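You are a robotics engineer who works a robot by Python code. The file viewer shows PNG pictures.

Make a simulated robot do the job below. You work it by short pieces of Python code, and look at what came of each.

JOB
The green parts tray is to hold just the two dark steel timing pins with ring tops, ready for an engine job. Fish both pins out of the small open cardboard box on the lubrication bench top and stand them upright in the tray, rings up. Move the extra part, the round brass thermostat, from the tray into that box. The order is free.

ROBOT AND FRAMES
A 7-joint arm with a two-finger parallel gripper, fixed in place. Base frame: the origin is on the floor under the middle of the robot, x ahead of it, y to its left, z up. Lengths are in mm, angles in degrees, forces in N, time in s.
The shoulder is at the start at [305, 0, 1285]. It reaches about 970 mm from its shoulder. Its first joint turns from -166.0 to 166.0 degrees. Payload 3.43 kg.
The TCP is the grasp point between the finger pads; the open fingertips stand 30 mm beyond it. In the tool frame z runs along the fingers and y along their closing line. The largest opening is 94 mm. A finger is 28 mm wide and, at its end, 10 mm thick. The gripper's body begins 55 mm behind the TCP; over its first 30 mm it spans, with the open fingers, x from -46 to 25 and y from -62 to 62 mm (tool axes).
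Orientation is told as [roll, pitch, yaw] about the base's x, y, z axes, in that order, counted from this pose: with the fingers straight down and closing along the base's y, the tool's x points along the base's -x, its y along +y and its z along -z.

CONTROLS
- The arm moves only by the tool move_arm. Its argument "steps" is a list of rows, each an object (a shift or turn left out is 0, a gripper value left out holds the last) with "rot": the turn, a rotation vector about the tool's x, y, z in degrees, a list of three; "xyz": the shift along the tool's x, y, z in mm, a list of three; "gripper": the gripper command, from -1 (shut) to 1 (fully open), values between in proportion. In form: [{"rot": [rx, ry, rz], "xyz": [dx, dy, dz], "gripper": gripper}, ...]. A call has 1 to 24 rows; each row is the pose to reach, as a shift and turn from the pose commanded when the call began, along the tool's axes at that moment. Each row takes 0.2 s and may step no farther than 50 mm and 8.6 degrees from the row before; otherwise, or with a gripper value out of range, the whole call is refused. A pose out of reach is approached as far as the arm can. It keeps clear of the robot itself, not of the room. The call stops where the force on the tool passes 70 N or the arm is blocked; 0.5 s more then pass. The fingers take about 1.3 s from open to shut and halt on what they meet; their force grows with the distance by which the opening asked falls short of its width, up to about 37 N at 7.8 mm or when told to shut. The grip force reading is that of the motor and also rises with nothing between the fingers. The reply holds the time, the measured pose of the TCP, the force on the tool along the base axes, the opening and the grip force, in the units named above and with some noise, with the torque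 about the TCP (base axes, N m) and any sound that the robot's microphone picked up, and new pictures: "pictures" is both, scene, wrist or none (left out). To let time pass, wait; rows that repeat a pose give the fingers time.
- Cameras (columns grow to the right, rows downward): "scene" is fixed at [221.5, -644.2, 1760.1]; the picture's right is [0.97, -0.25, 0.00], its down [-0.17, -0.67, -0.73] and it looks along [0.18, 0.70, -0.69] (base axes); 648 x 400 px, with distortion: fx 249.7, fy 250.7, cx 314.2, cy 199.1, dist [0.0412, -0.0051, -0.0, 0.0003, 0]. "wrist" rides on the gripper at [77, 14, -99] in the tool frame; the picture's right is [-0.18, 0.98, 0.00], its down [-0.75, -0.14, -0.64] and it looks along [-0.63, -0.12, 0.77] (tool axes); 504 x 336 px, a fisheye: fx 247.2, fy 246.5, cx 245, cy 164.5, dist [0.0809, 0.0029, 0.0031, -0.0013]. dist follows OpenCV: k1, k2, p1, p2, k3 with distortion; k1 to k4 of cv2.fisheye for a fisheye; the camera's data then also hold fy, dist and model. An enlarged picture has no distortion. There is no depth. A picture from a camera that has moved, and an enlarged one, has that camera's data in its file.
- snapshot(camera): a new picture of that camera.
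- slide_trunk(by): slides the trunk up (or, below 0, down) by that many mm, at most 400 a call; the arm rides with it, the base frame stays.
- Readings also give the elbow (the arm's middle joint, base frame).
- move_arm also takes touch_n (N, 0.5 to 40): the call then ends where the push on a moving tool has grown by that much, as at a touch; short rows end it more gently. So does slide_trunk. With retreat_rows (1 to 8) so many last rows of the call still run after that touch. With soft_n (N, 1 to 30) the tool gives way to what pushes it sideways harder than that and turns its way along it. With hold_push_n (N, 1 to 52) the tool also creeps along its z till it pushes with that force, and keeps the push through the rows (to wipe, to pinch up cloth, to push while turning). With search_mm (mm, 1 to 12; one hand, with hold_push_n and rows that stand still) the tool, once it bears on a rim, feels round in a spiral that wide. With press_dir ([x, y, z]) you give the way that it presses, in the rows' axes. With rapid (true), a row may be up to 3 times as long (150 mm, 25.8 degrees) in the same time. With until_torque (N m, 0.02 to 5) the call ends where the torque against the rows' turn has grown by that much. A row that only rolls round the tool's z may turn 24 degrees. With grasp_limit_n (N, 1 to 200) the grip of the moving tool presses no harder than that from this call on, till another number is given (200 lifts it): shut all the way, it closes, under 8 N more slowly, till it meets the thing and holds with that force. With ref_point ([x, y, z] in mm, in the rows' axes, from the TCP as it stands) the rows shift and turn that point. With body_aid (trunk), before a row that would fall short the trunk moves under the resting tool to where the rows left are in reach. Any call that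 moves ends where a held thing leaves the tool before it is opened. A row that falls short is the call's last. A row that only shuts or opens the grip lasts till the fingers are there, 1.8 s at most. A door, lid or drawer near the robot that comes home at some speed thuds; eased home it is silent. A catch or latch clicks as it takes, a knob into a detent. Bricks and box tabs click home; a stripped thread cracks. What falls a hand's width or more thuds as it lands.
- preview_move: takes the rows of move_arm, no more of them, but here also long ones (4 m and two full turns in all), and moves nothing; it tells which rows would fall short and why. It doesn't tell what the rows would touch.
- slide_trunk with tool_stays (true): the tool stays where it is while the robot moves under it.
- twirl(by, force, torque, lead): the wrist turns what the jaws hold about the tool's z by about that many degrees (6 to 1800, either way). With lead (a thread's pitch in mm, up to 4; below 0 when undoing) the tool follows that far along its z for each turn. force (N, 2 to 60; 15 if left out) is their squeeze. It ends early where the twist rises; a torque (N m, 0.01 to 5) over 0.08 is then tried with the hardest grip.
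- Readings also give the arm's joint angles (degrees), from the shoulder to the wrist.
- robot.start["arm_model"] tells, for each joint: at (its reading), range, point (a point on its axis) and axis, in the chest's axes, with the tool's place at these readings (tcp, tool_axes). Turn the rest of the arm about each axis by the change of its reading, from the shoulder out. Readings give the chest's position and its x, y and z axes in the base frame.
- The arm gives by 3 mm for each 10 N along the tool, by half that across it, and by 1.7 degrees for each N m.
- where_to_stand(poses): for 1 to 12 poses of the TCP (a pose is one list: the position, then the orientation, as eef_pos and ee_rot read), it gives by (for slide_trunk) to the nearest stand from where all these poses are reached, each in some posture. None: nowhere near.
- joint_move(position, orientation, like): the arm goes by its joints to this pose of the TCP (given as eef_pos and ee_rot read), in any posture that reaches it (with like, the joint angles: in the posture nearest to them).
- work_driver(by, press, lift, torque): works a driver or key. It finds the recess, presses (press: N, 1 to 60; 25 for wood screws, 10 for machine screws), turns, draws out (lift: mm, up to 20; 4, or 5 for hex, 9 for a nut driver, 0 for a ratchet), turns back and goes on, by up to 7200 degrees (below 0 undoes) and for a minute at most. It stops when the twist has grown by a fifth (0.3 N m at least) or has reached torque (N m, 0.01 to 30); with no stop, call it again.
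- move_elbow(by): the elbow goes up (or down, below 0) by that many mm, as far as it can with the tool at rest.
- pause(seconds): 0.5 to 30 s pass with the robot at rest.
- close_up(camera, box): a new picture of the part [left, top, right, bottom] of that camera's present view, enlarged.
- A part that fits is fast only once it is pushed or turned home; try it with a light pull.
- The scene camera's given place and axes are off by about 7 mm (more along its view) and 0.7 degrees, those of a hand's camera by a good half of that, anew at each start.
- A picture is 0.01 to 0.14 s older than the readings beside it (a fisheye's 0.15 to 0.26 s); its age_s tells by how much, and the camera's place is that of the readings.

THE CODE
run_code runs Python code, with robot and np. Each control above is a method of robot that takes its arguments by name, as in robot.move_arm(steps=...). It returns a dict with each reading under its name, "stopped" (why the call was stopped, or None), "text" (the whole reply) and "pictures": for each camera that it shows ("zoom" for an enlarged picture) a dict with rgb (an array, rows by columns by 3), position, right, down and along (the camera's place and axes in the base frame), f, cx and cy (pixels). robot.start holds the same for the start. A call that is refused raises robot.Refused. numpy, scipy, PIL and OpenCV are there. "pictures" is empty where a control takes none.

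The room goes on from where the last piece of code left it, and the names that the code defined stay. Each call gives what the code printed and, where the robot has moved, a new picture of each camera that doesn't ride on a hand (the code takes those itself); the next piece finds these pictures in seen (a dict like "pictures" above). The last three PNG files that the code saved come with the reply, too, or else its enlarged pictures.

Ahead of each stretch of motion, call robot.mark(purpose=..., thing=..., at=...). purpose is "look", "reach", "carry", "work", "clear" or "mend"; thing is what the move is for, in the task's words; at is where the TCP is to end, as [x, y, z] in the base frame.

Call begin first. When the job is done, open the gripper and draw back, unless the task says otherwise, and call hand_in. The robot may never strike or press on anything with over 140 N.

Request:
begin()

```text
The code runs in /workdir/runs/start0.
clock: 0.0
eef_pos: [679.7, 155.1, 1429.0]
ee_rot: [0.0, 0.0, 0.1]
wrist_force: [0.0, -0.1, 0.6]
wrist_torque: [0.0, 0.02, 0.02]
gripper_width: 94.0
finger_force: 0.0
joint angles: [33.4, 116.8, -57.7, 103.2, -54.0, 111.2, -95.4]
elbow: [615.4, -167.0, 1484.0]
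trunk travel left (down, up): [-400.0, 90.0]
chest position: [307.3, 0.7, 1283.0]
chest axes: [[1.0, 0.0002, -0.0015], [-0.0002, 1.0, -0.0001], [0.0015, 0.0001, 1.0]]
at 0 s; pictures: scene
```

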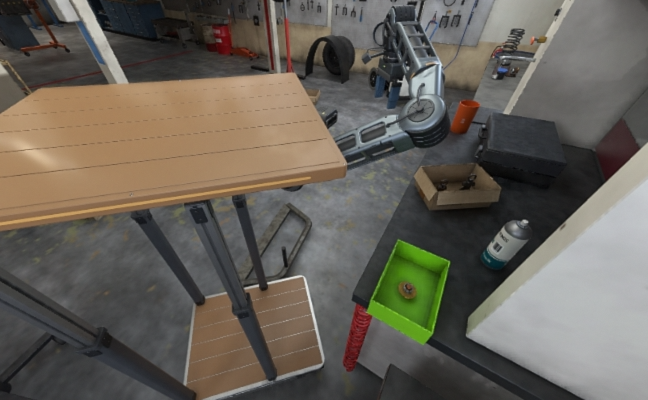

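```python
print(robot.start.keys())
for k,v in robot.start.items():
    if k!='pictures': print(k, v)
p=robot.start['pictures']
for k in p:
    print(k,{a:b for a,b in p[k].items() if a!='rgb'})
z1=robot.close_up(camera='scene', box=[400,140,520,220])
z2=robot.close_up(camera='scene', box=[345,230,480,350])
w=robot.snapshot(camera='wrist')
print(z1.keys(), z1['text'])
from PIL import Image
Image.fromarray(z1['pictures']['zoom']['rgb']).save('z1.png')
Image.fromarray(z2['pictures']['zoom']['rgb']).save('z2.png')
Image.fromarray(w['pictures']['wrist']['rgb']).save('w.png')
for r,k in((z1,'zoom'),(z2,'zoom'),(w,'wrist')):
    print({a:b for a,b in r['pictures'][k].items() if a!='rgb'}, r['pictures'][k]['rgb'].shape)
```

```text
dict_keys(['stopped', 'text', 'clock', 'eef_pos', 'ee_rot', 'wrist_force', 'wrist_torque', 'gripper_width', 'finger_force', 'joint angles', 'elbow', 'trunk travel left (down, up)', 'chest position', 'chest axes', 'pictures', 'arm_model'])
stopped None
text clock: 0.0
eef_pos: [679.7, 155.1, 1429.0]
ee_rot: [0.0, 0.0, 0.1]
wrist_force: [0.0, -0.1, 0.6]
wrist_torque: [0.0, 0.02, 0.02]
gripper_width: 94.0
finger_force: 0.0
joint angles: [33.4, 116.8, -57.7, 103.2, -54.0, 111.2, -95.4]
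elbow: [615.4, -167.0, 1484.0]
trunk travel left (down, up): [-400.0, 90.0]
chest position: [307.3, 0.7, 1283.0]
chest axes: [[1.0, 0.0002, -0.0015], [-0.0002, 1.0, -0.0001], [0.0015, 0.0001, 1.0]]
clock 0.0
eef_pos [679.7, 155.1, 1429.0]
ee_rot [0.0, 0.0, 0.1]
wrist_force [0.0, -0.1, 0.6]
wrist_torque [0.0, 0.02, 0.02]
gripper_width 94.0
finger_force 0.0
joint angles [33.4, 116.8, -57.7, 103.2, -54.0, 111.2, -95.4]
elbow [615.4, -167.0, 1484.0]
trunk travel left (down, up) [-400.0, 90.0]
chest position [307.3, 0.7, 1283.0]
chest axes [[1.0, 0.0002, -0.0015], [-0.0002, 1.0, -0.0001], [0.0015, 0.0001, 1.0]]
arm_model {'at': [33.45, 116.79, -57.67, 103.24, -54.04, 111.19, -95.39], 'range': [[-164.0, 164.0], [-84.0, 124.0], [-147.0, 147.0], [2.0, 147.0], [-164.0, 164.0], [-115.0, 115.0], [-172.0, 172.0]], 'point': [[-2.1, -0.1, 101.3], [-2.0, -0.1, 1.3], [87.9, -59.6, 55.9], [308.1, -165.6, 201.9], [348.6, -70.7, 264.7], [369.6, 154.8, 352.6], [369.8, 154.8, 282.6]], 'axis': [[0.0015, 0.0001, -1.0], [-0.5512, -0.8344, -0.0009], [0.7442, -0.4921, 0.4518], [-0.6136, -0.2364, 0.7534], [0.0865, 0.9283, 0.3617], [-0.9956, 0.0937, -0.0022], [0.0022, 0.0001, -1.0]], 'slides': [False, False, False, False, False, False, False], 'tcp': [370.1, 154.8, 147.6], 'tool_axes': [[-1.0, -0.0002, -0.0022], [-0.0002, 1.0, 0.0001], [0.0022, 0.0001, -1.0]]}
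scene {'position': array([ 221.5, -644.2, 1760.1]), 'right': array([ 0.9688, -0.2477,  0.    ]), 'down': array([-0.1704, -0.6664, -0.7259]), 'along': array([ 0.1798,  0.7033, -0.6878]), 'f': 249.7, 'cx': 314.2, 'cy': 199.1, 'fy': 250.7, 'dist': array([ 0.0412, -0.0051, -0.    ,  0.0003,  0.    ]), 'model': 'radial', 'age_s': 0.105}
wrist {'position': array([ 601.8,  169.2, 1527.3]), 'right': array([1.838e-01, 9.830e-01, 1.000e-04]), 'down': array([ 0.7544, -0.1411,  0.641 ]), 'along': array([ 0.6301, -0.1178, -0.7676]), 'f': 247.2, 'cx': 245.0, 'cy': 164.5, 'fy': 246.5, 'dist': array([ 0.0809,  0.0029,  0.0031, -0.0013]), 'model': 'fisheye', 'age_s': 0.174}
dict_keys(['stopped', 'text', '5.03 times; it has an f, cx and cy of its own', 'pictures']) 5.03 times; it has an f, cx and cy of its own
{'position': array([ 221.5, -644.2, 1760.1]), 'right': array([ 0.9688, -0.2477,  0.    ]), 'down': array([-0.1704, -0.6664, -0.7259]), 'along': array([ 0.1798,  0.7033, -0.6878]), 'f': 1255.3, 'cx': -394.7, 'cy': 293.7, 'age_s': 0.105} (398, 648, 3)
{'position': array([ 221.5, -644.2, 1760.1]), 'right': array([ 0.9688, -0.2477,  0.    ]), 'down': array([-0.1704, -0.6664, -0.7259]), 'along': array([ 0.1798,  0.7033, -0.6878]), 'f': 842.2, 'cx': -2.0, 'cy': -102.0, 'age_s': 0.105} (398, 648, 3)
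{'position': array([ 601.8,  169.2, 1527.3]), 'right': array([1.838e-01, 9.830e-01, 1.000e-04]), 'down': array([ 0.7544, -0.1411,  0.641 ]), 'along': array([ 0.6301, -0.1178, -0.7676]), 'f': 247.2, 'cx': 245.0, 'cy': 164.5, 'fy': 246.5, 'dist': array([ 0.0809,  0.0029,  0.0031, -0.0013]), 'model': 'fisheye', 'age_s': 0.174} (336, 504, 3)
at 0 s; pictures: z1.png, z2.png, w.png
```

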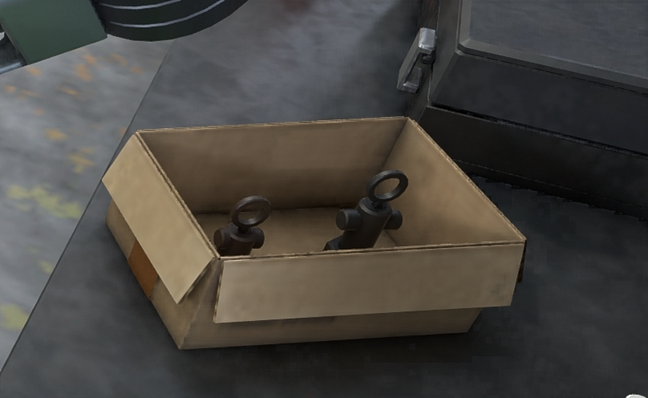

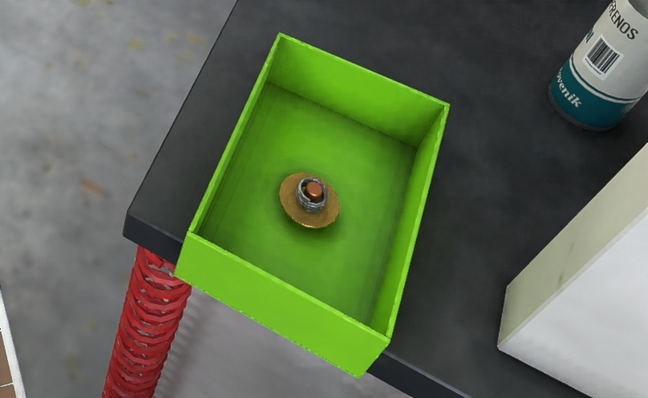

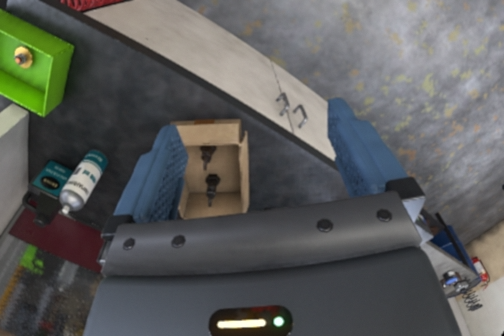

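```python
import cv2
from PIL import Image
from scipy.spatial.transform import Rotation as Rot
def save(p,name,scale=1):
    im=Image.fromarray(p['rgb'])
    if scale!=1: im=im.resize((int(im.width*scale),int(im.height*scale)),Image.LANCZOS)
    im.save(name)
def ray(p,u,v):
    fy=p.get('fy',p['f'])
    K=np.array([[p['f'],0,p['cx']],[0,fy,p['cy']],[0,0,1.]])
    pt=np.array([[[u,v]]],float)
    if p.get('model')=='fisheye':
        x,y=cv2.fisheye.undistortPoints(pt,K,np.array(p['dist'],float))[0,0]
    elif 'dist' in p:
        x,y=cv2.undistortPoints(pt,K,np.array(p['dist'],float))[0,0]
    else:
        x,y=(u-p['cx'])/p['f'],(v-p['cy'])/fy
    d=x*np.array(p['right'])+y*np.array(p['down'])+np.array(p['along'])
    return np.array(p['position'],float), d/np.linalg.norm(d)
def proj(p,X):
    X=np.atleast_2d(np.array(X,float))-p['position']
    c=np.stack([X@p['right'],X@p['down'],X@p['along']],1)
    fy=p.get('fy',p['f'])
    K=np.array([[p['f'],0,p['cx']],[0,fy,p['cy']],[0,0,1.]])
    if p.get('model')=='fisheye':
        return cv2.fisheye.projectPoints(c[None],np.zeros(3),np.zeros(3),K,np.array(p['dist'],float))[0][0]
    return cv2.projectPoints(c,np.zeros(3),np.zeros(3),K,np.array(p.get('dist',np.zeros(5)),float))[0][:,0]
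def tri(*rays):
    A=np.zeros((3,3));b=np.zeros(3)
    for o,d in rays:
        M=np.eye(3)-np.outer(d,d);A+=M;b+=M@o
    X=np.linalg.solve(A,b)
    return X,[float(np.linalg.norm((np.eye(3)-np.outer(d,d))@(X-o))) for o,d in rays]
def onz(r,z):
    o,d=r; return o+d*(z-o[2])/d[2]
np.set_printoptions(precision=1,suppress=True)
S_box=z1['pictures']['zoom']; S_tray=z2['pictures']['zoom']; W0=w['pictures']['wrist']
Wb=robot.close_up(camera='wrist', box=[155,110,275,230])['pictures']['zoom']
Wt=robot.close_up(camera='wrist', box=[0,0,130,130])['pictures']['zoom']
save(Wb,'wb.png',2);save(Wt,'wt.png',2)
for p in (Wb,Wt): print({a:b for a,b in p.items() if a!='rgb'},p['rgb'].shape)
Sp=robot.close_up(camera='scene', box=[425,162,485,205])['pictures']['zoom']; save(Sp,'sp.png',2); print({a:b for a,b in Sp.items() if a!='rgb'})
```

```text
{'position': array([ 601.8,  169.2, 1527.3]), 'right': array([0.2, 1. , 0. ]), 'down': array([ 0.8, -0.1,  0.6]), 'along': array([ 0.6, -0.1, -0.8]), 'f': 983.9, 'cx': 379.6, 'cy': 228.1, 'age_s': 0.174} (504, 504, 3)
{'position': array([ 601.8,  169.2, 1527.3]), 'right': array([0.2, 1. , 0. ]), 'down': array([ 0.8, -0.1,  0.6]), 'along': array([ 0.6, -0.1, -0.8]), 'f': 468.9, 'cx': 735.8, 'cy': 534.4, 'age_s': 0.174} (504, 504, 3)
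{'position': array([ 221.5, -644.2, 1760.1]), 'right': array([ 1. , -0.2,  0. ]), 'down': array([-0.2, -0.7, -0.7]), 'along': array([ 0.2,  0.7, -0.7]), 'f': 2339.1, 'cx': -975.9, 'cy': 343.3, 'age_s': 0.105}
at 0 s; pictures: wb.png, wt.png, sp.png
```

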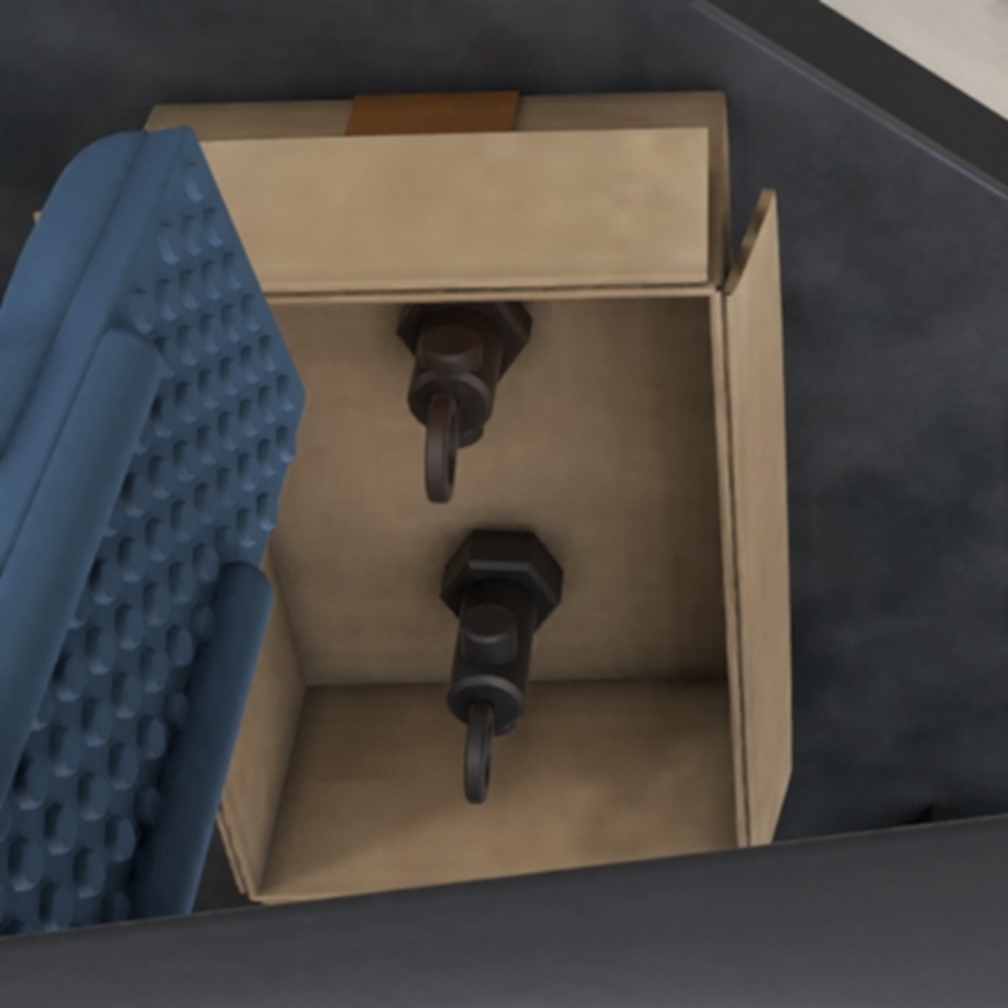

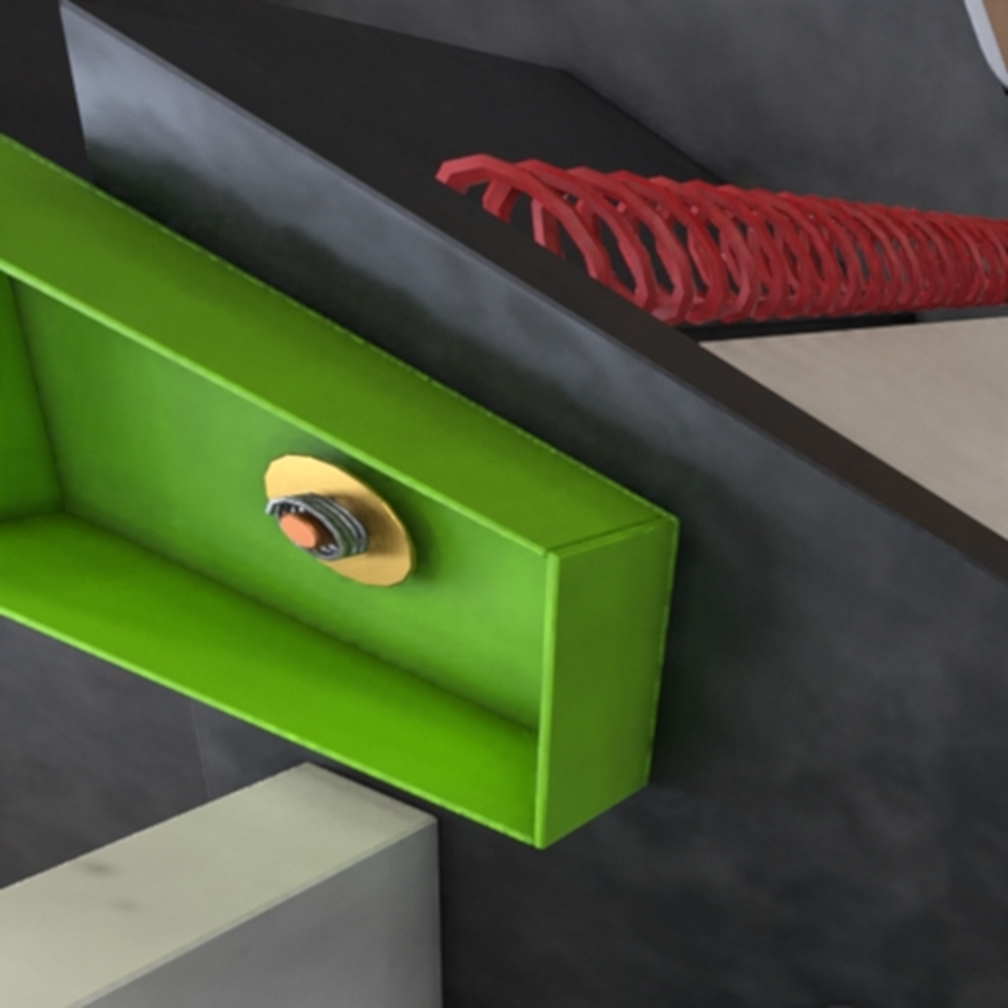

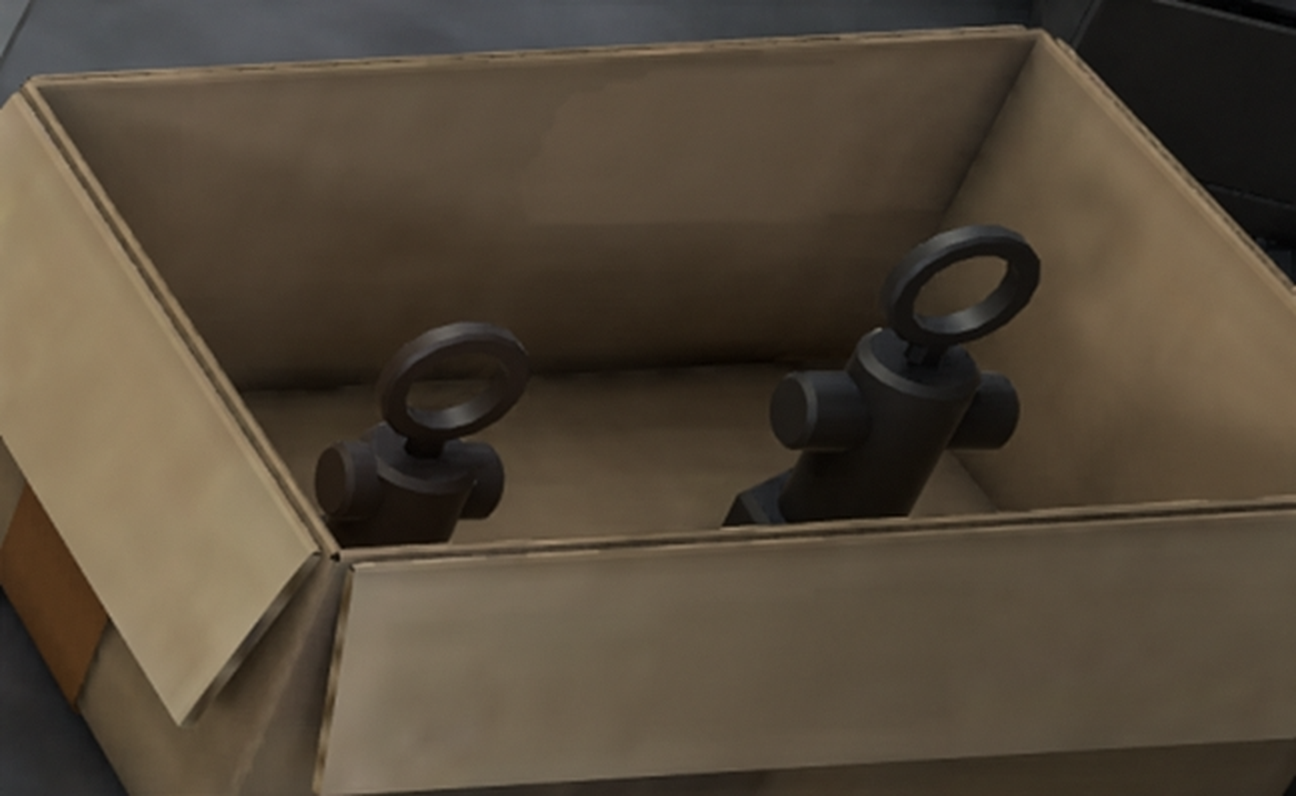

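```python
def T(name,*a):
    rs=[ray(p,u/s-(0.5-0.5/s),v/s-(0.5-0.5/s)) for p,u,v,s in a]
    X,e=tri(*rs); print(name,X,np.round(e,1)); return X
A=T('boxA',(S_box,137,131,1),(Wb,718,290,2))
C=T('boxC',(S_box,526,241,1),(Wb,250,900,2))
A0=T('boxAbottom',(S_box,105,222,1),(Wb,724,93,2))
D0=T('boxDbottom',(S_box,181,349,1),(Wb,155,105,2))
r1=T('ring1',(Sp,454,381,2),(Wb,441,448,2))
r2=T('ring2',(Sp,962,286,2),(Wb,479,752,2))
T('shafttop1',(Sp,424,452,2),(Wb,450,402,2))
T('shafttop2',(Sp,920,358,2),(Wb,487,703,2))
T('barend1',(Sp,335,481,2),(Wb,452,344,2))
T('barend2',(Sp,790,411,2),(Wb,488,622,2))
T('tray FL',(S_tray,280,34,1),(Wt,550,555,2))
T('tray FR',(S_tray,449,104,1),(Wt,540,847,2))
T('thermo top',(S_tray,314,189,1),(Wt,298,529,2))
T('thermo disc',(S_tray,309.5,200.5,1),(Wt,339,520,2))
T('bench corner',(S_tray,127,212,1),(Wt,62,3,2))
T('white corner',(S_tray,507,287,1),(Wt,308,763,2))
```

```text
boxA [ 889.1  104.4 1110.3] [1.7 1.7]
boxC [1106.6 -101.7 1110.5] [1.1 1.1]
boxAbottom [ 889.7  104.4 1007. ] [1.6 1.6]
boxDbottom [ 860.   -62.1 1012.1] [1.8 1.8]
ring1 [ 947.2    9.5 1083.8] [1.4 1.4]
ring2 [1057.5   -8.  1102.6] [1.5 1.5]
shafttop1 [ 947.5    9.5 1062.5] [1.9 1.9]
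shafttop2 [1057.3   -7.6 1081.5] [1.5 1.5]
barend1 [ 931.4   13.8 1054.1] [1. 1.]
barend2 [1034.3   -2.4 1066.8] [1. 1.]
tray FL [ 615.6 -220.2 1094.5] [0. 0.]
tray FR [ 727.8 -330.4 1094. ] [0.5 0.5]
thermo top [ 586.8 -358.2 1053.6] [0.7 0.7]
thermo disc [ 587.  -359.  1033.4] [0.2 0.2]
bench corner [ 428.3 -320.9 1015.7] [1.3 1.3]
white corner [ 686.9 -471.9 1049.4] [10. 10.]
at 0 s; pictures: none, as the robot has not moved
```

```python
def Z(name,p,u,v,z,s=1):
    X=onz(ray(p,u/s-(0.5-0.5/s),v/s-(0.5-0.5/s)),z); print(name,X); return X
for n,u,v in (('A',137,131),('B',408,118),('C',526,241),('D',218,258)): Z('box'+n,S_box,u,v,1110)
for n,u,v in (('FL',280,34),('FR',449,104),('NR',389,341),('NL',188,232)): Z('tray'+n,S_tray,u,v,1094)
for z in (1012,1016,1020):
    Z('tray in FL',S_tray,266,81,z);Z('tray in FR',S_tray,417,149,z); Z('tray out NL',S_tray,175,275,z);Z('tray out NR',S_tray,361,377,z)
S0=robot.start['pictures']['scene']
Z('can base',S0,493,261,1012)
for z in (1200,1220,1240): Z('can top',S0,526,222,z)
Z('cab corner',S_tray,499,347,1012);Z('cab corner2',S_tray,507,287,1012)
Z('cab c w',Wt,308,763,1012,2);Z('cab c w2',Wt,437,820,1012,2)
St=robot.close_up(camera='scene', box=[385,275,430,305])['pictures']['zoom']; save(St,'st.png',2)
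Wt2=robot.close_up(camera='wrist', box=[0,35,50,80])['pictures']['zoom']; save(Wt2,'wt2.png',2)
Sa=robot.close_up(camera='scene', box=[330,0,648,400])['pictures']['zoom']; save(Sa,'sa.png',2)
for p in (St,Wt2,Sa): print(p['f'],p['cx'],p['cy'],p['rgb'].shape)
```

```text
boxA [ 891.9  105.6 1110. ]
boxB [1134.4   63.6 1110. ]
boxC [1109.2 -100.6 1110. ]
boxD [ 862.2  -58.2 1110. ]
trayFL [ 615.9 -219.9 1094. ]
trayFR [ 727.2 -330.4 1094. ]
trayNR [ 557.7 -496.1 1094. ]
trayNL [ 447.3 -382.6 1094. ]
tray in FL [ 620.6 -219.8 1012. ]
tray in FR [ 727.1 -328.6 1012. ]
tray out NL [ 448.4 -383.5 1012. ]
tray out NR [ 561.7 -496.4 1012. ]
tray in FL [ 618.5 -222.1 1016. ]
tray in FR [ 724.3 -330.3 1016. ]
tray out NL [ 447.2 -384.9 1016. ]
tray out NR [ 559.8 -497.1 1016. ]
tray in FL [ 616.3 -224.3 1020. ]
tray in FR [ 721.6 -331.9 1020. ]
tray out NL [ 445.9 -386.3 1020. ]
tray out NR [ 558.  -497.9 1020. ]
can base [ 930.  -324.7 1012. ]
can top [ 939.8 -317.1 1200. ]
can top [ 914.2 -328.8 1220. ]
can top [ 888.5 -340.5 1240. ]
cab corner [ 684.6 -504.5 1012. ]
cab corner2 [ 723.6 -464.5 1012. ]
cab c w [ 683.8 -512.1 1012. ]
cab c w2 [ 726.3 -470.9 1012. ]
3339.8 -909.3 -998.8 (398, 648, 3)
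1021.8 1497.9 864.6 (504, 504, 3)
255.2 319.6 197.9 (398, 648, 3)
at 0 s; pictures: st.png, wt2.png, sa.png
```

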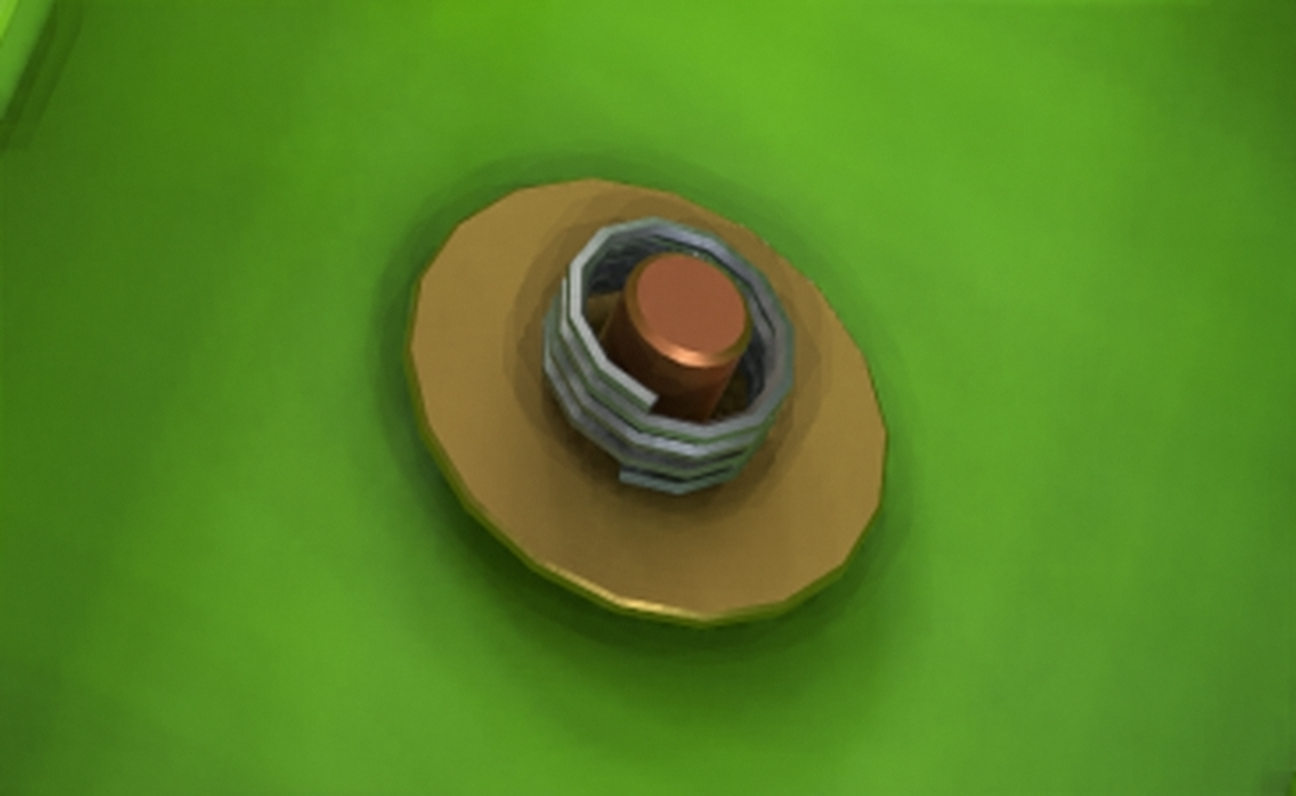

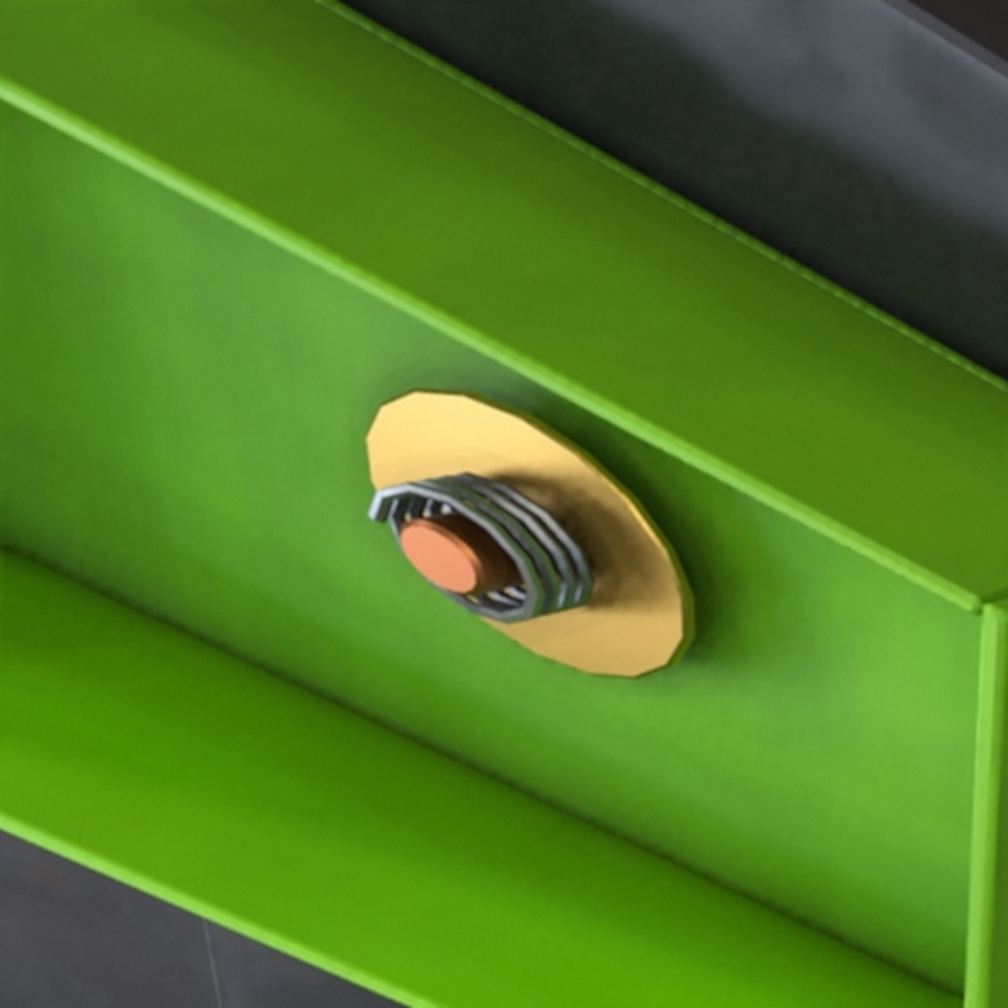

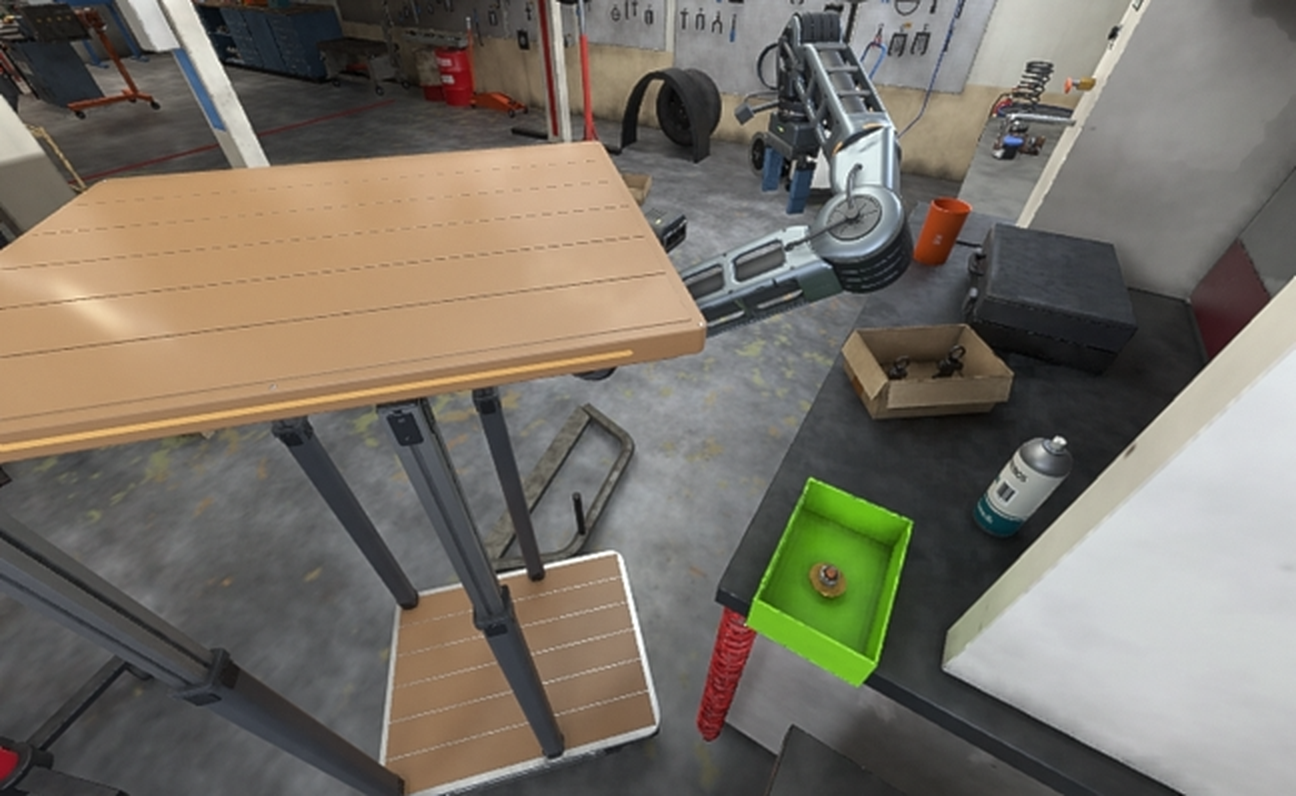

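```python
def size(p,X,px,s=2): 
    return px/s*((np.array(X)-p['position'])@p['along'])/p['f']
print('pin1 shaft',size(Wb,[947,9,1060],85),'base',size(Wb,[947,9,1020],134),'ring th',size(Wb,r1,28))
print('pin2 shaft',size(Wb,[1057,-8,1080],80),'base',size(Wb,[1057,-8,1020],122),'ring th',size(Wb,r2,25))
for n,pts,z in (('disc',[(408,350),(595,180),(887,435),(700,620),(455,225),(840,570),(535,565),(820,290)],1033.4),('spring',[(566,280),(650,218),(796,345),(700,436),(760,420),(600,232)],1051)):
    P=np.array([onz(ray(St,u/2-.25,v/2-.25),z)[:2] for u,v in pts])
    M=np.c_[2*P,np.ones(len(P))]; s=np.linalg.lstsq(M,(P**2).sum(1),rcond=None)[0]
    print(n,s[:2],2*np.sqrt(s[2]+s[0]**2+s[1]**2))
T('thermo top',(St,686,303,2),(Wt2,438,556,2))
T('spring end',(St,655,398,2),(Wt2,372,510,2))
# bar and ring extents in vertical plane of the pin
def onplane(r,X0,n):
    o,d=r; return o+d*((X0-o)@n)/(d@n)
nb=np.array([np.sin(np.radians(10)),np.cos(np.radians(10)),0])
for n,X0,pts in (('p1',r1,[(335,481),(495,478),(380,400),(528,360),(465,325)]),('p2',r2,[(790,411),(1005,410),(884,300),(1040,270),(980,228)])):
    print(n,[onplane(ray(Sp,u/2-.25,v/2-.25),X0,nb) for u,v in pts])
R0=np.diag([-1.,1,-1])
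def Rof(rpy): return Rot.from_euler('xyz',rpy,degrees=True).as_matrix()@R0
state={'p':np.array(robot.start['eef_pos']),'R':Rof(robot.start['ee_rot'])}
def row(p,R,g=None,p0=None,Rb=None):
    p0=state['p'] if p0 is None else p0; Rb=state['R'] if Rb is None else Rb
    d={'xyz':[float(x) for x in Rb.T@(np.array(p,float)-p0)],'rot':[float(x) for x in Rot.from_matrix(Rb.T@R).as_rotvec(degrees=True)]}
    if g is not None: d['gripper']=float(g)
    return d
for yaw in (-10,10,30,44):
    seq=[([947,9,1200],-10),([947,9,1070],-10),([947,9,1200],-10),([633,-312,1200],yaw),([633,-312,1072],yaw),([633,-312,1160],yaw),([587,-358,1160],yaw),([587,-358,1066],yaw),([587,-358,1200],yaw),([935,9,1200],-10),([935,9,1066],-10),([935,9,1170],-10),([1057,-8,1170],-10),([1057,-8,1080],-10)]
    try:
        r=robot.preview_move(steps=[row(p,Rof([0,0,y])) for p,y in seq]); print(yaw,r['text'])
    except robot.Refused as e: print(e)
Sg=robot.close_up(camera='scene', box=[355,0,455,120])['pictures']['zoom']; save(Sg,'sg.png',2)
```

```text
pin1 shaft 25.70481380221567 base 42.613713304197574 ring th 8.2087354586549
pin2 shaft 26.46785892875292 base 43.218872609004976 ring th 8.055050096406758
disc [ 586.6 -357.9] 53.44259590431886
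spring [ 585.6 -358.4] 25.715593432661553
thermo top [ 587.  -357.7 1054.4] [1. 1.]
spring end [ 578.3 -366.  1052.1] [0.3 0.3]
p1 [array([ 930.9,   12.4, 1056. ]), array([ 968.8,    5.7, 1054.4]), array([ 933. ,   12. , 1080.1]), array([ 963.4,    6.7, 1089.8]), array([ 945. ,    9.9, 1101.1])]
p2 [array([1033.5,   -3.8, 1068.8]), array([1085.3,  -12.9, 1065.7]), array([1041.9,   -5.2, 1100.8]), array([1074.8,  -11. , 1107.3]), array([1055.3,   -7.6, 1120.3])]
-10 every row is in reach
10 would fall short: row 7, 8, 9 (row 7: joint 6, 7 at its end (1 is at the shoulder); short by 23.0 mm and 0.0 degrees; another posture of the arm reaches the last pose; with body_aid the robot looks for a place from which the rows are in reach)
30 would fall short: row 4, 5, 6, 7, 8, 9, 10 (row 4: joint 6, 7 at its end (1 is at the shoulder); short by 67.0 mm and 6.0 degrees; another posture of the arm reaches the last pose; with body_aid the robot looks for a place from which the rows are in reach)
44 would fall short: row 4, 5, 6, 7, 8, 9, 10 (row 4: joint 6, 7 at its end (1 is at the shoulder); short by 125.0 mm and 15.0 degrees; another posture of the arm reaches the last pose; with body_aid the robot looks for a place from which the rows are in reach)
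at 0 s; pictures: scene, sg.png
```

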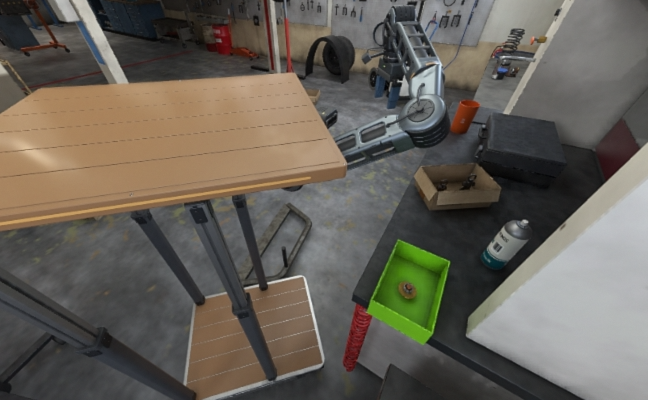

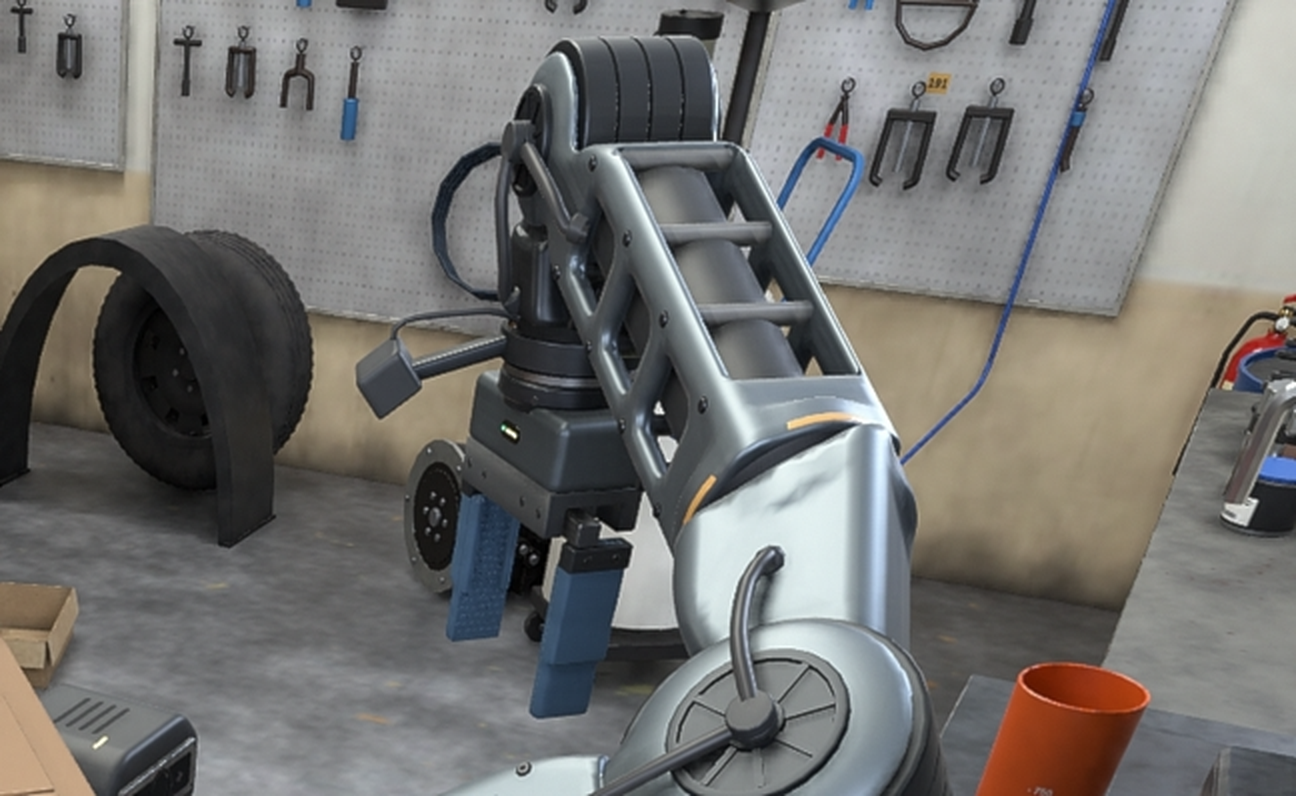

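```python
Wf=robot.close_up(camera='wrist', box=[300,85,400,185])['pictures']['zoom']; save(Wf,'wf.png',2)
Wg=robot.close_up(camera='wrist', box=[115,105,215,205])['pictures']['zoom']; save(Wg,'wg.png',2)
p0=np.array(robot.start['eef_pos']);Rs=Rof(robot.start['ee_rot'])
for p,sy in ((Wf,1),(Wg,-1)):
    pts=[p0+Rs@np.array([x,47*sy,30]) for x in (14,-14)]
    print(proj(p,pts)*2+.5)
for yaw in (-10,-20,-30):
    seq=[([947,9,1200],-10),([947,9,1070],-10),([947,9,1200],-10),([650,-336,1200],yaw),([650,-336,1072],yaw),([650,-336,1160],yaw),([587,-358,1160],yaw),([587,-358,1066],yaw),([587,-358,1200],yaw),([935,9,1200],-10),([935,9,1066],-10),([935,9,1170],-10),([1057,-8,1170],-10),([1057,-8,1080],-10),([1057,-8,1220],-10),([569,-360,1220],yaw),([569,-360,1080],yaw),([569,-360,1220],yaw)]
    r=robot.preview_move(steps=[row(p,Rof([0,0,y])) for p,y in seq]); print(yaw,r['text'], r.keys())
```

```text
[[206.7 199.2]
 [199.1 550.9]]
[[542.2 213.2]
 [692.3 542.1]]
-10 every row is in reach dict_keys(['stopped', 'text', 'every row is in reach', 'pictures'])
-20 every row is in reach dict_keys(['stopped', 'text', 'every row is in reach', 'pictures'])
-30 every row is in reach dict_keys(['stopped', 'text', 'every row is in reach', 'pictures'])
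at 0 s; pictures: scene, wf.png, wg.png
```

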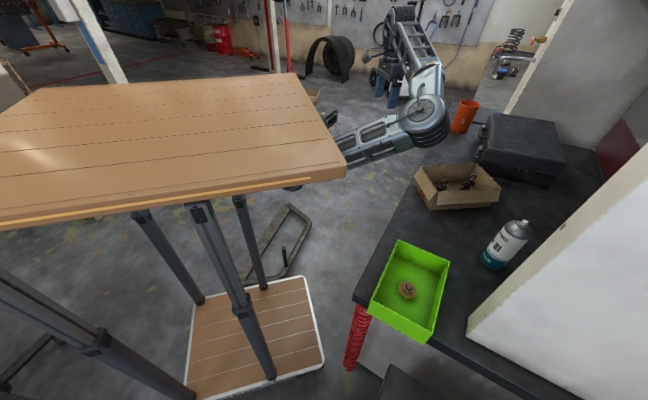

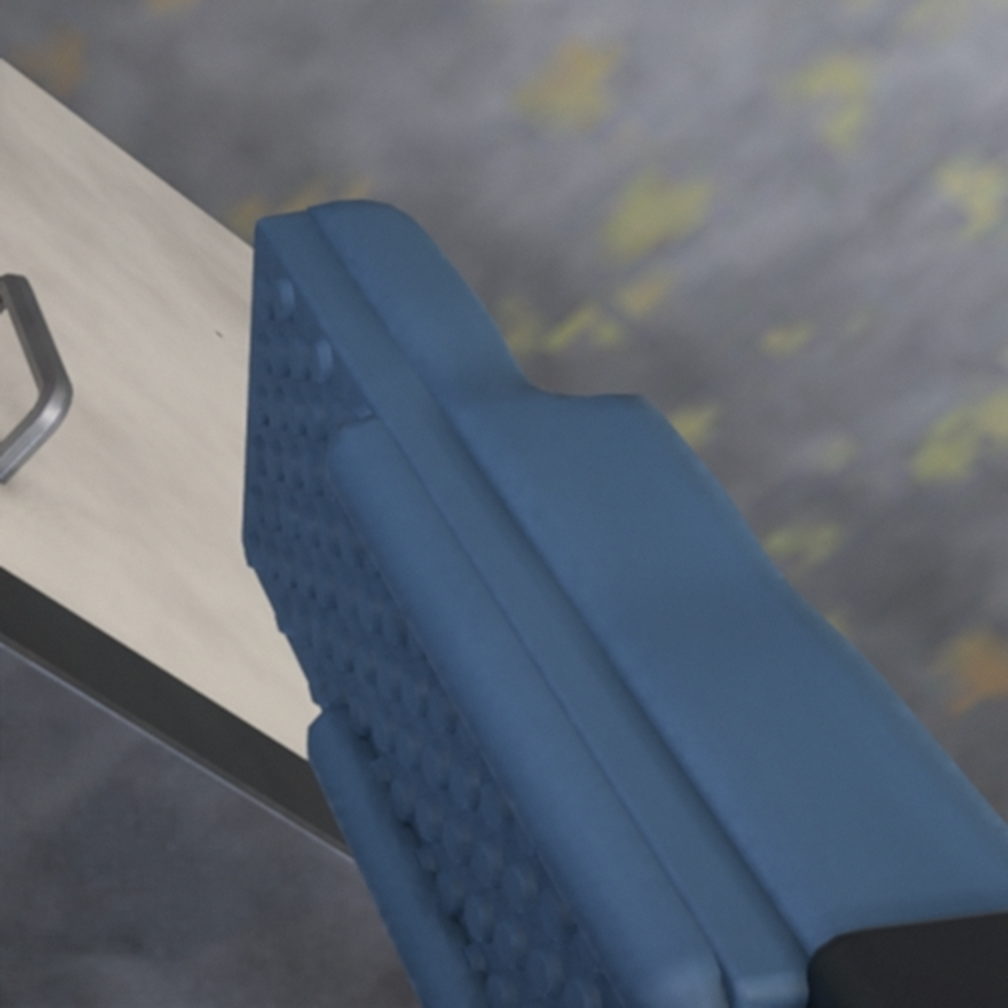

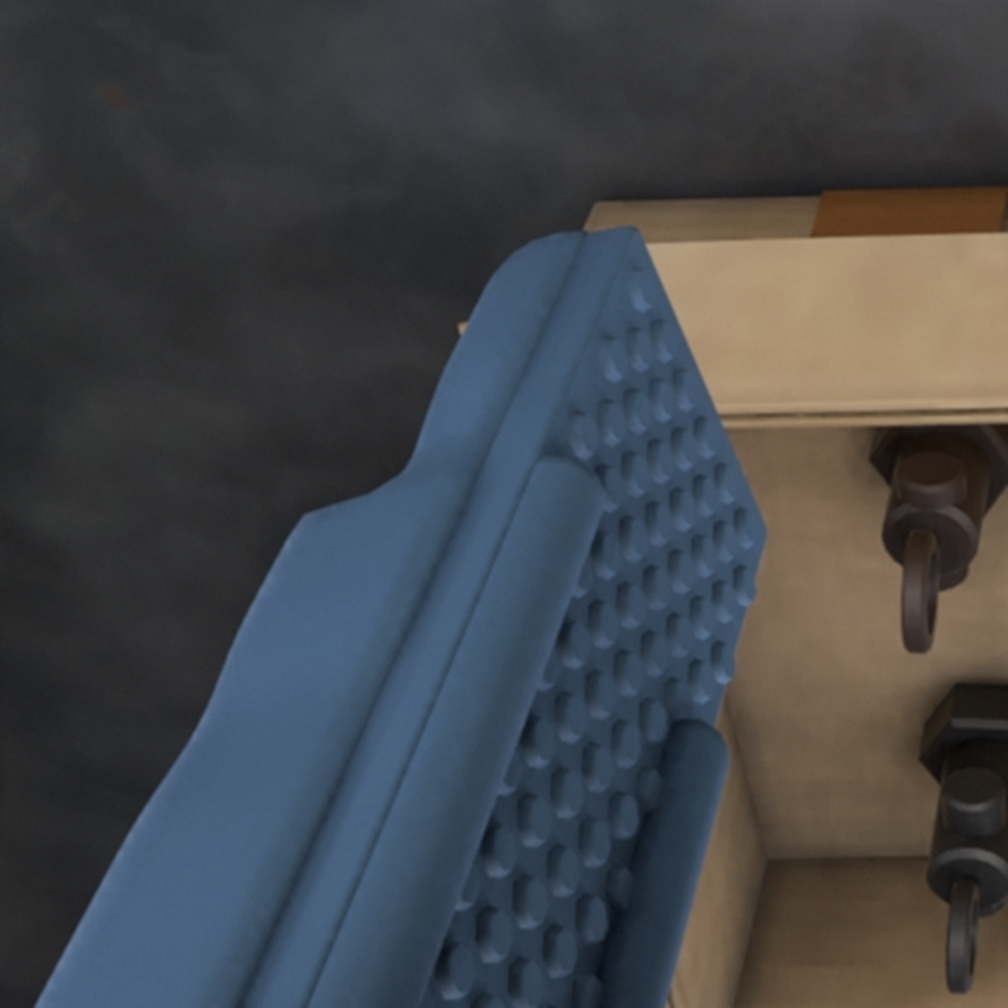

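```python
for p,pts in ((Wf,[(258,222),(245,550)]),(Wg,[(635,228),(765,528)])):
    for u,v in pts:
        X=onz(ray(p,u/2-.25,v/2-.25),p0[2]-30); print(Rs.T@(X-p0))
from scipy.interpolate import CubicSpline
def gcmd(wd): return float(np.clip(2*wd/94-1,-1,1))
def rounded(pts,rad):
    pts=[np.array(p,float) for p in pts]
    out=[pts[0]]
    for i in range(1,len(pts)-1):
        a,b,c=pts[i-1],pts[i],pts[i+1]
        r=rad[i-1] if hasattr(rad,'__len__') else rad
        ra,rc=(r if hasattr(r,'__len__') else (r,r))
        la,lc=np.linalg.norm(a-b),np.linalg.norm(c-b)
        s=b+(a-b)/la*min(ra,la*(1 if i==1 else .5)); e=b+(c-b)/lc*min(rc,lc*(1 if i==len(pts)-2 else .5))
        for t in np.linspace(0,1,30): out.append((1-t)**2*s+2*t*(1-t)*b+t*t*e)
    out.append(pts[-1]); out=np.array(out)
    keep=np.r_[True,np.linalg.norm(np.diff(out,axis=0),axis=1)>1e-6]
    return out[keep]
def plan(pts,yaw=None,g=None,vmax=45,acc=13,rad=60,yspan=(0,1),gspan=(0,.8)):
    P=rounded([state['p']]+list(pts),rad)
    s=np.r_[0,np.cumsum(np.linalg.norm(np.diff(P,axis=0),axis=1))];L=s[-1]
    for n in range(1,60):
        v=np.minimum(vmax,acc*np.minimum(np.arange(1,n+1),np.arange(n,0,-1)))
        if v.sum()>=L: break
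    ss=np.cumsum(v)*L/v.sum()
    y0=state['yaw']; y1=y0 if yaw is None else yaw
    out=[]
    sm=lambda t,sp:(lambda u:u*u*(3-2*u))(np.clip((t-sp[0])/(sp[1]-sp[0]),0,1))
    for x in ss:
        p=np.array([np.interp(x,s,P[:,k]) for k in range(3)])
        gg=None if g is None else state['g']+(g-state['g'])*sm(x/L,gspan)
        out.append((p,y0+(y1-y0)*sm(x/L,yspan),gg))
    return out
state['yaw']=0.1; state['g']=1.0
def show(r): print(r['text'])
def run(pl,**kw):
    rows=[row(p,Rof([0,0,y]),g) for p,y,g in pl]
    r=robot.move_arm(steps=rows,**kw)
    if r['stopped']:
        state['p']=np.array(r['eef_pos']); state['R']=Rof(r['ee_rot']); state['yaw']=r['ee_rot'][2]
    else:
        state['p']=np.array(pl[-1][0]); state['yaw']=pl[-1][1]; state['R']=Rof([0,0,pl[-1][1]])
    gs=[g for _,_,g in pl if g is not None]
    if gs: state['g']=gs[-1]
    state['last']=r
    show(r); return r
def prev(pl): print(len(pl),robot.preview_move(steps=[row(p,Rof([0,0,y]),g) for p,y,g in pl])['text'])
pl=plan([[947,9,1290],[947,9,1165]],yaw=-10,g=gcmd(56),rad=[(150,110)],yspan=(0,.85))
for x in pl: print(x)
prev(pl)
```

```text
[11.7 50.4 30. ]
[-14.5  50.3  30. ]
[ 11.8 -41.4  30. ]
[-13.7 -41.3  30. ]
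(array([ 689.2,  149.9, 1424. ]), np.float64(0.06874317028883718), np.float64(0.9971792398542109))
(array([ 708.3,  139.4, 1414.1]), np.float64(-0.16886246837504162), np.float64(0.9758084826178409))
(array([ 737. ,  123.8, 1399.2]), np.float64(-0.9007558793476239), np.float64(0.9104058740510231))
(array([ 770. ,  105.7, 1382. ]), np.float64(-2.1742500192111134), np.float64(0.7977856307462589))
(array([ 803.1,   87.7, 1364.8]), np.float64(-3.742922703615467), np.float64(0.6611473742929534))
(array([ 836.1,   69.6, 1347.5]), np.float64(-5.434658163149101), np.float64(0.5170172605272594))
(array([ 867.8,   52.3, 1327.3]), np.float64(-7.077340628400435), np.float64(0.38192144528532823))
(array([ 896.7,   36.5, 1302.5]), np.float64(-8.498854329957888), np.float64(0.27238608440331213))
(array([ 921.1,   23.1, 1271.9]), np.float64(-9.52708349840987), np.float64(0.20493733371736356))
(array([ 938.4,   13.7, 1235.6]), np.float64(-9.989912364344804), np.float64(0.1914893617021276))
(array([ 945.9,    9.6, 1200.8]), np.float64(-10.0), np.float64(0.1914893617021276))
(array([ 947.,    9., 1177.]), np.float64(-10.0), np.float64(0.1914893617021276))
(array([ 947.,    9., 1165.]), np.float64(-10.0), np.float64(0.1914893617021276))
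13 every row is in reach
at 0 s; pictures: scene
```

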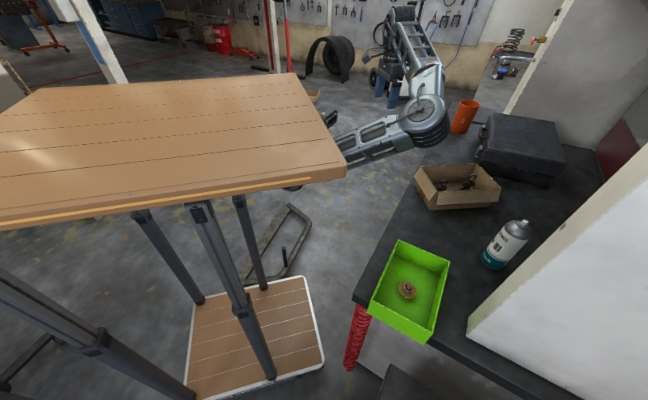

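```python
robot.mark(purpose='reach',thing='first timing pin in the cardboard box',at=[947,6,1070])
pl=plan([[947,6,1290],[947,6,1160]],yaw=-10,g=gcmd(56),rad=[(150,110)],yspan=(0,.85))
r=run(pl)
W1=robot.snapshot(camera='wrist')['pictures']['wrist']; save(W1,'w1.png',2)
W1z=robot.close_up(camera='wrist', box=[170,40,330,220])['pictures']['zoom']; save(W1z,'w1z.png',2)
S1=robot.close_up(camera='scene', box=[400,110,520,220])['pictures']['zoom']; save(S1,'s1.png',2)
```

```text
clock: 3.8
eef_pos: [945.6, 3.0, 1162.0]
ee_rot: [0.2, 0.1, -10.1]
wrist_force: [0.5, -0.4, -1.1]
wrist_torque: [0.02, 0.0, 0.01]
gripper_width: 56.6
finger_force: 0.2
joint angles: [35.9, 95.1, -84.4, 77.0, -86.2, 96.5, -128.4]
elbow: [649.4, -202.8, 1323.7]
joints allow a turn about the tool's z of: [300.0, -40.0]
trunk travel left (down, up): [-400.0, 90.0]
chest position: [307.3, 0.4, 1285.4]
chest axes: [[1.0, 0.0, -0.0017], [0.0, 1.0, 0.0001], [0.0017, -0.0001, 1.0]]
at 4 s; pictures: scene, w1.png, w1z.png, s1.png
```

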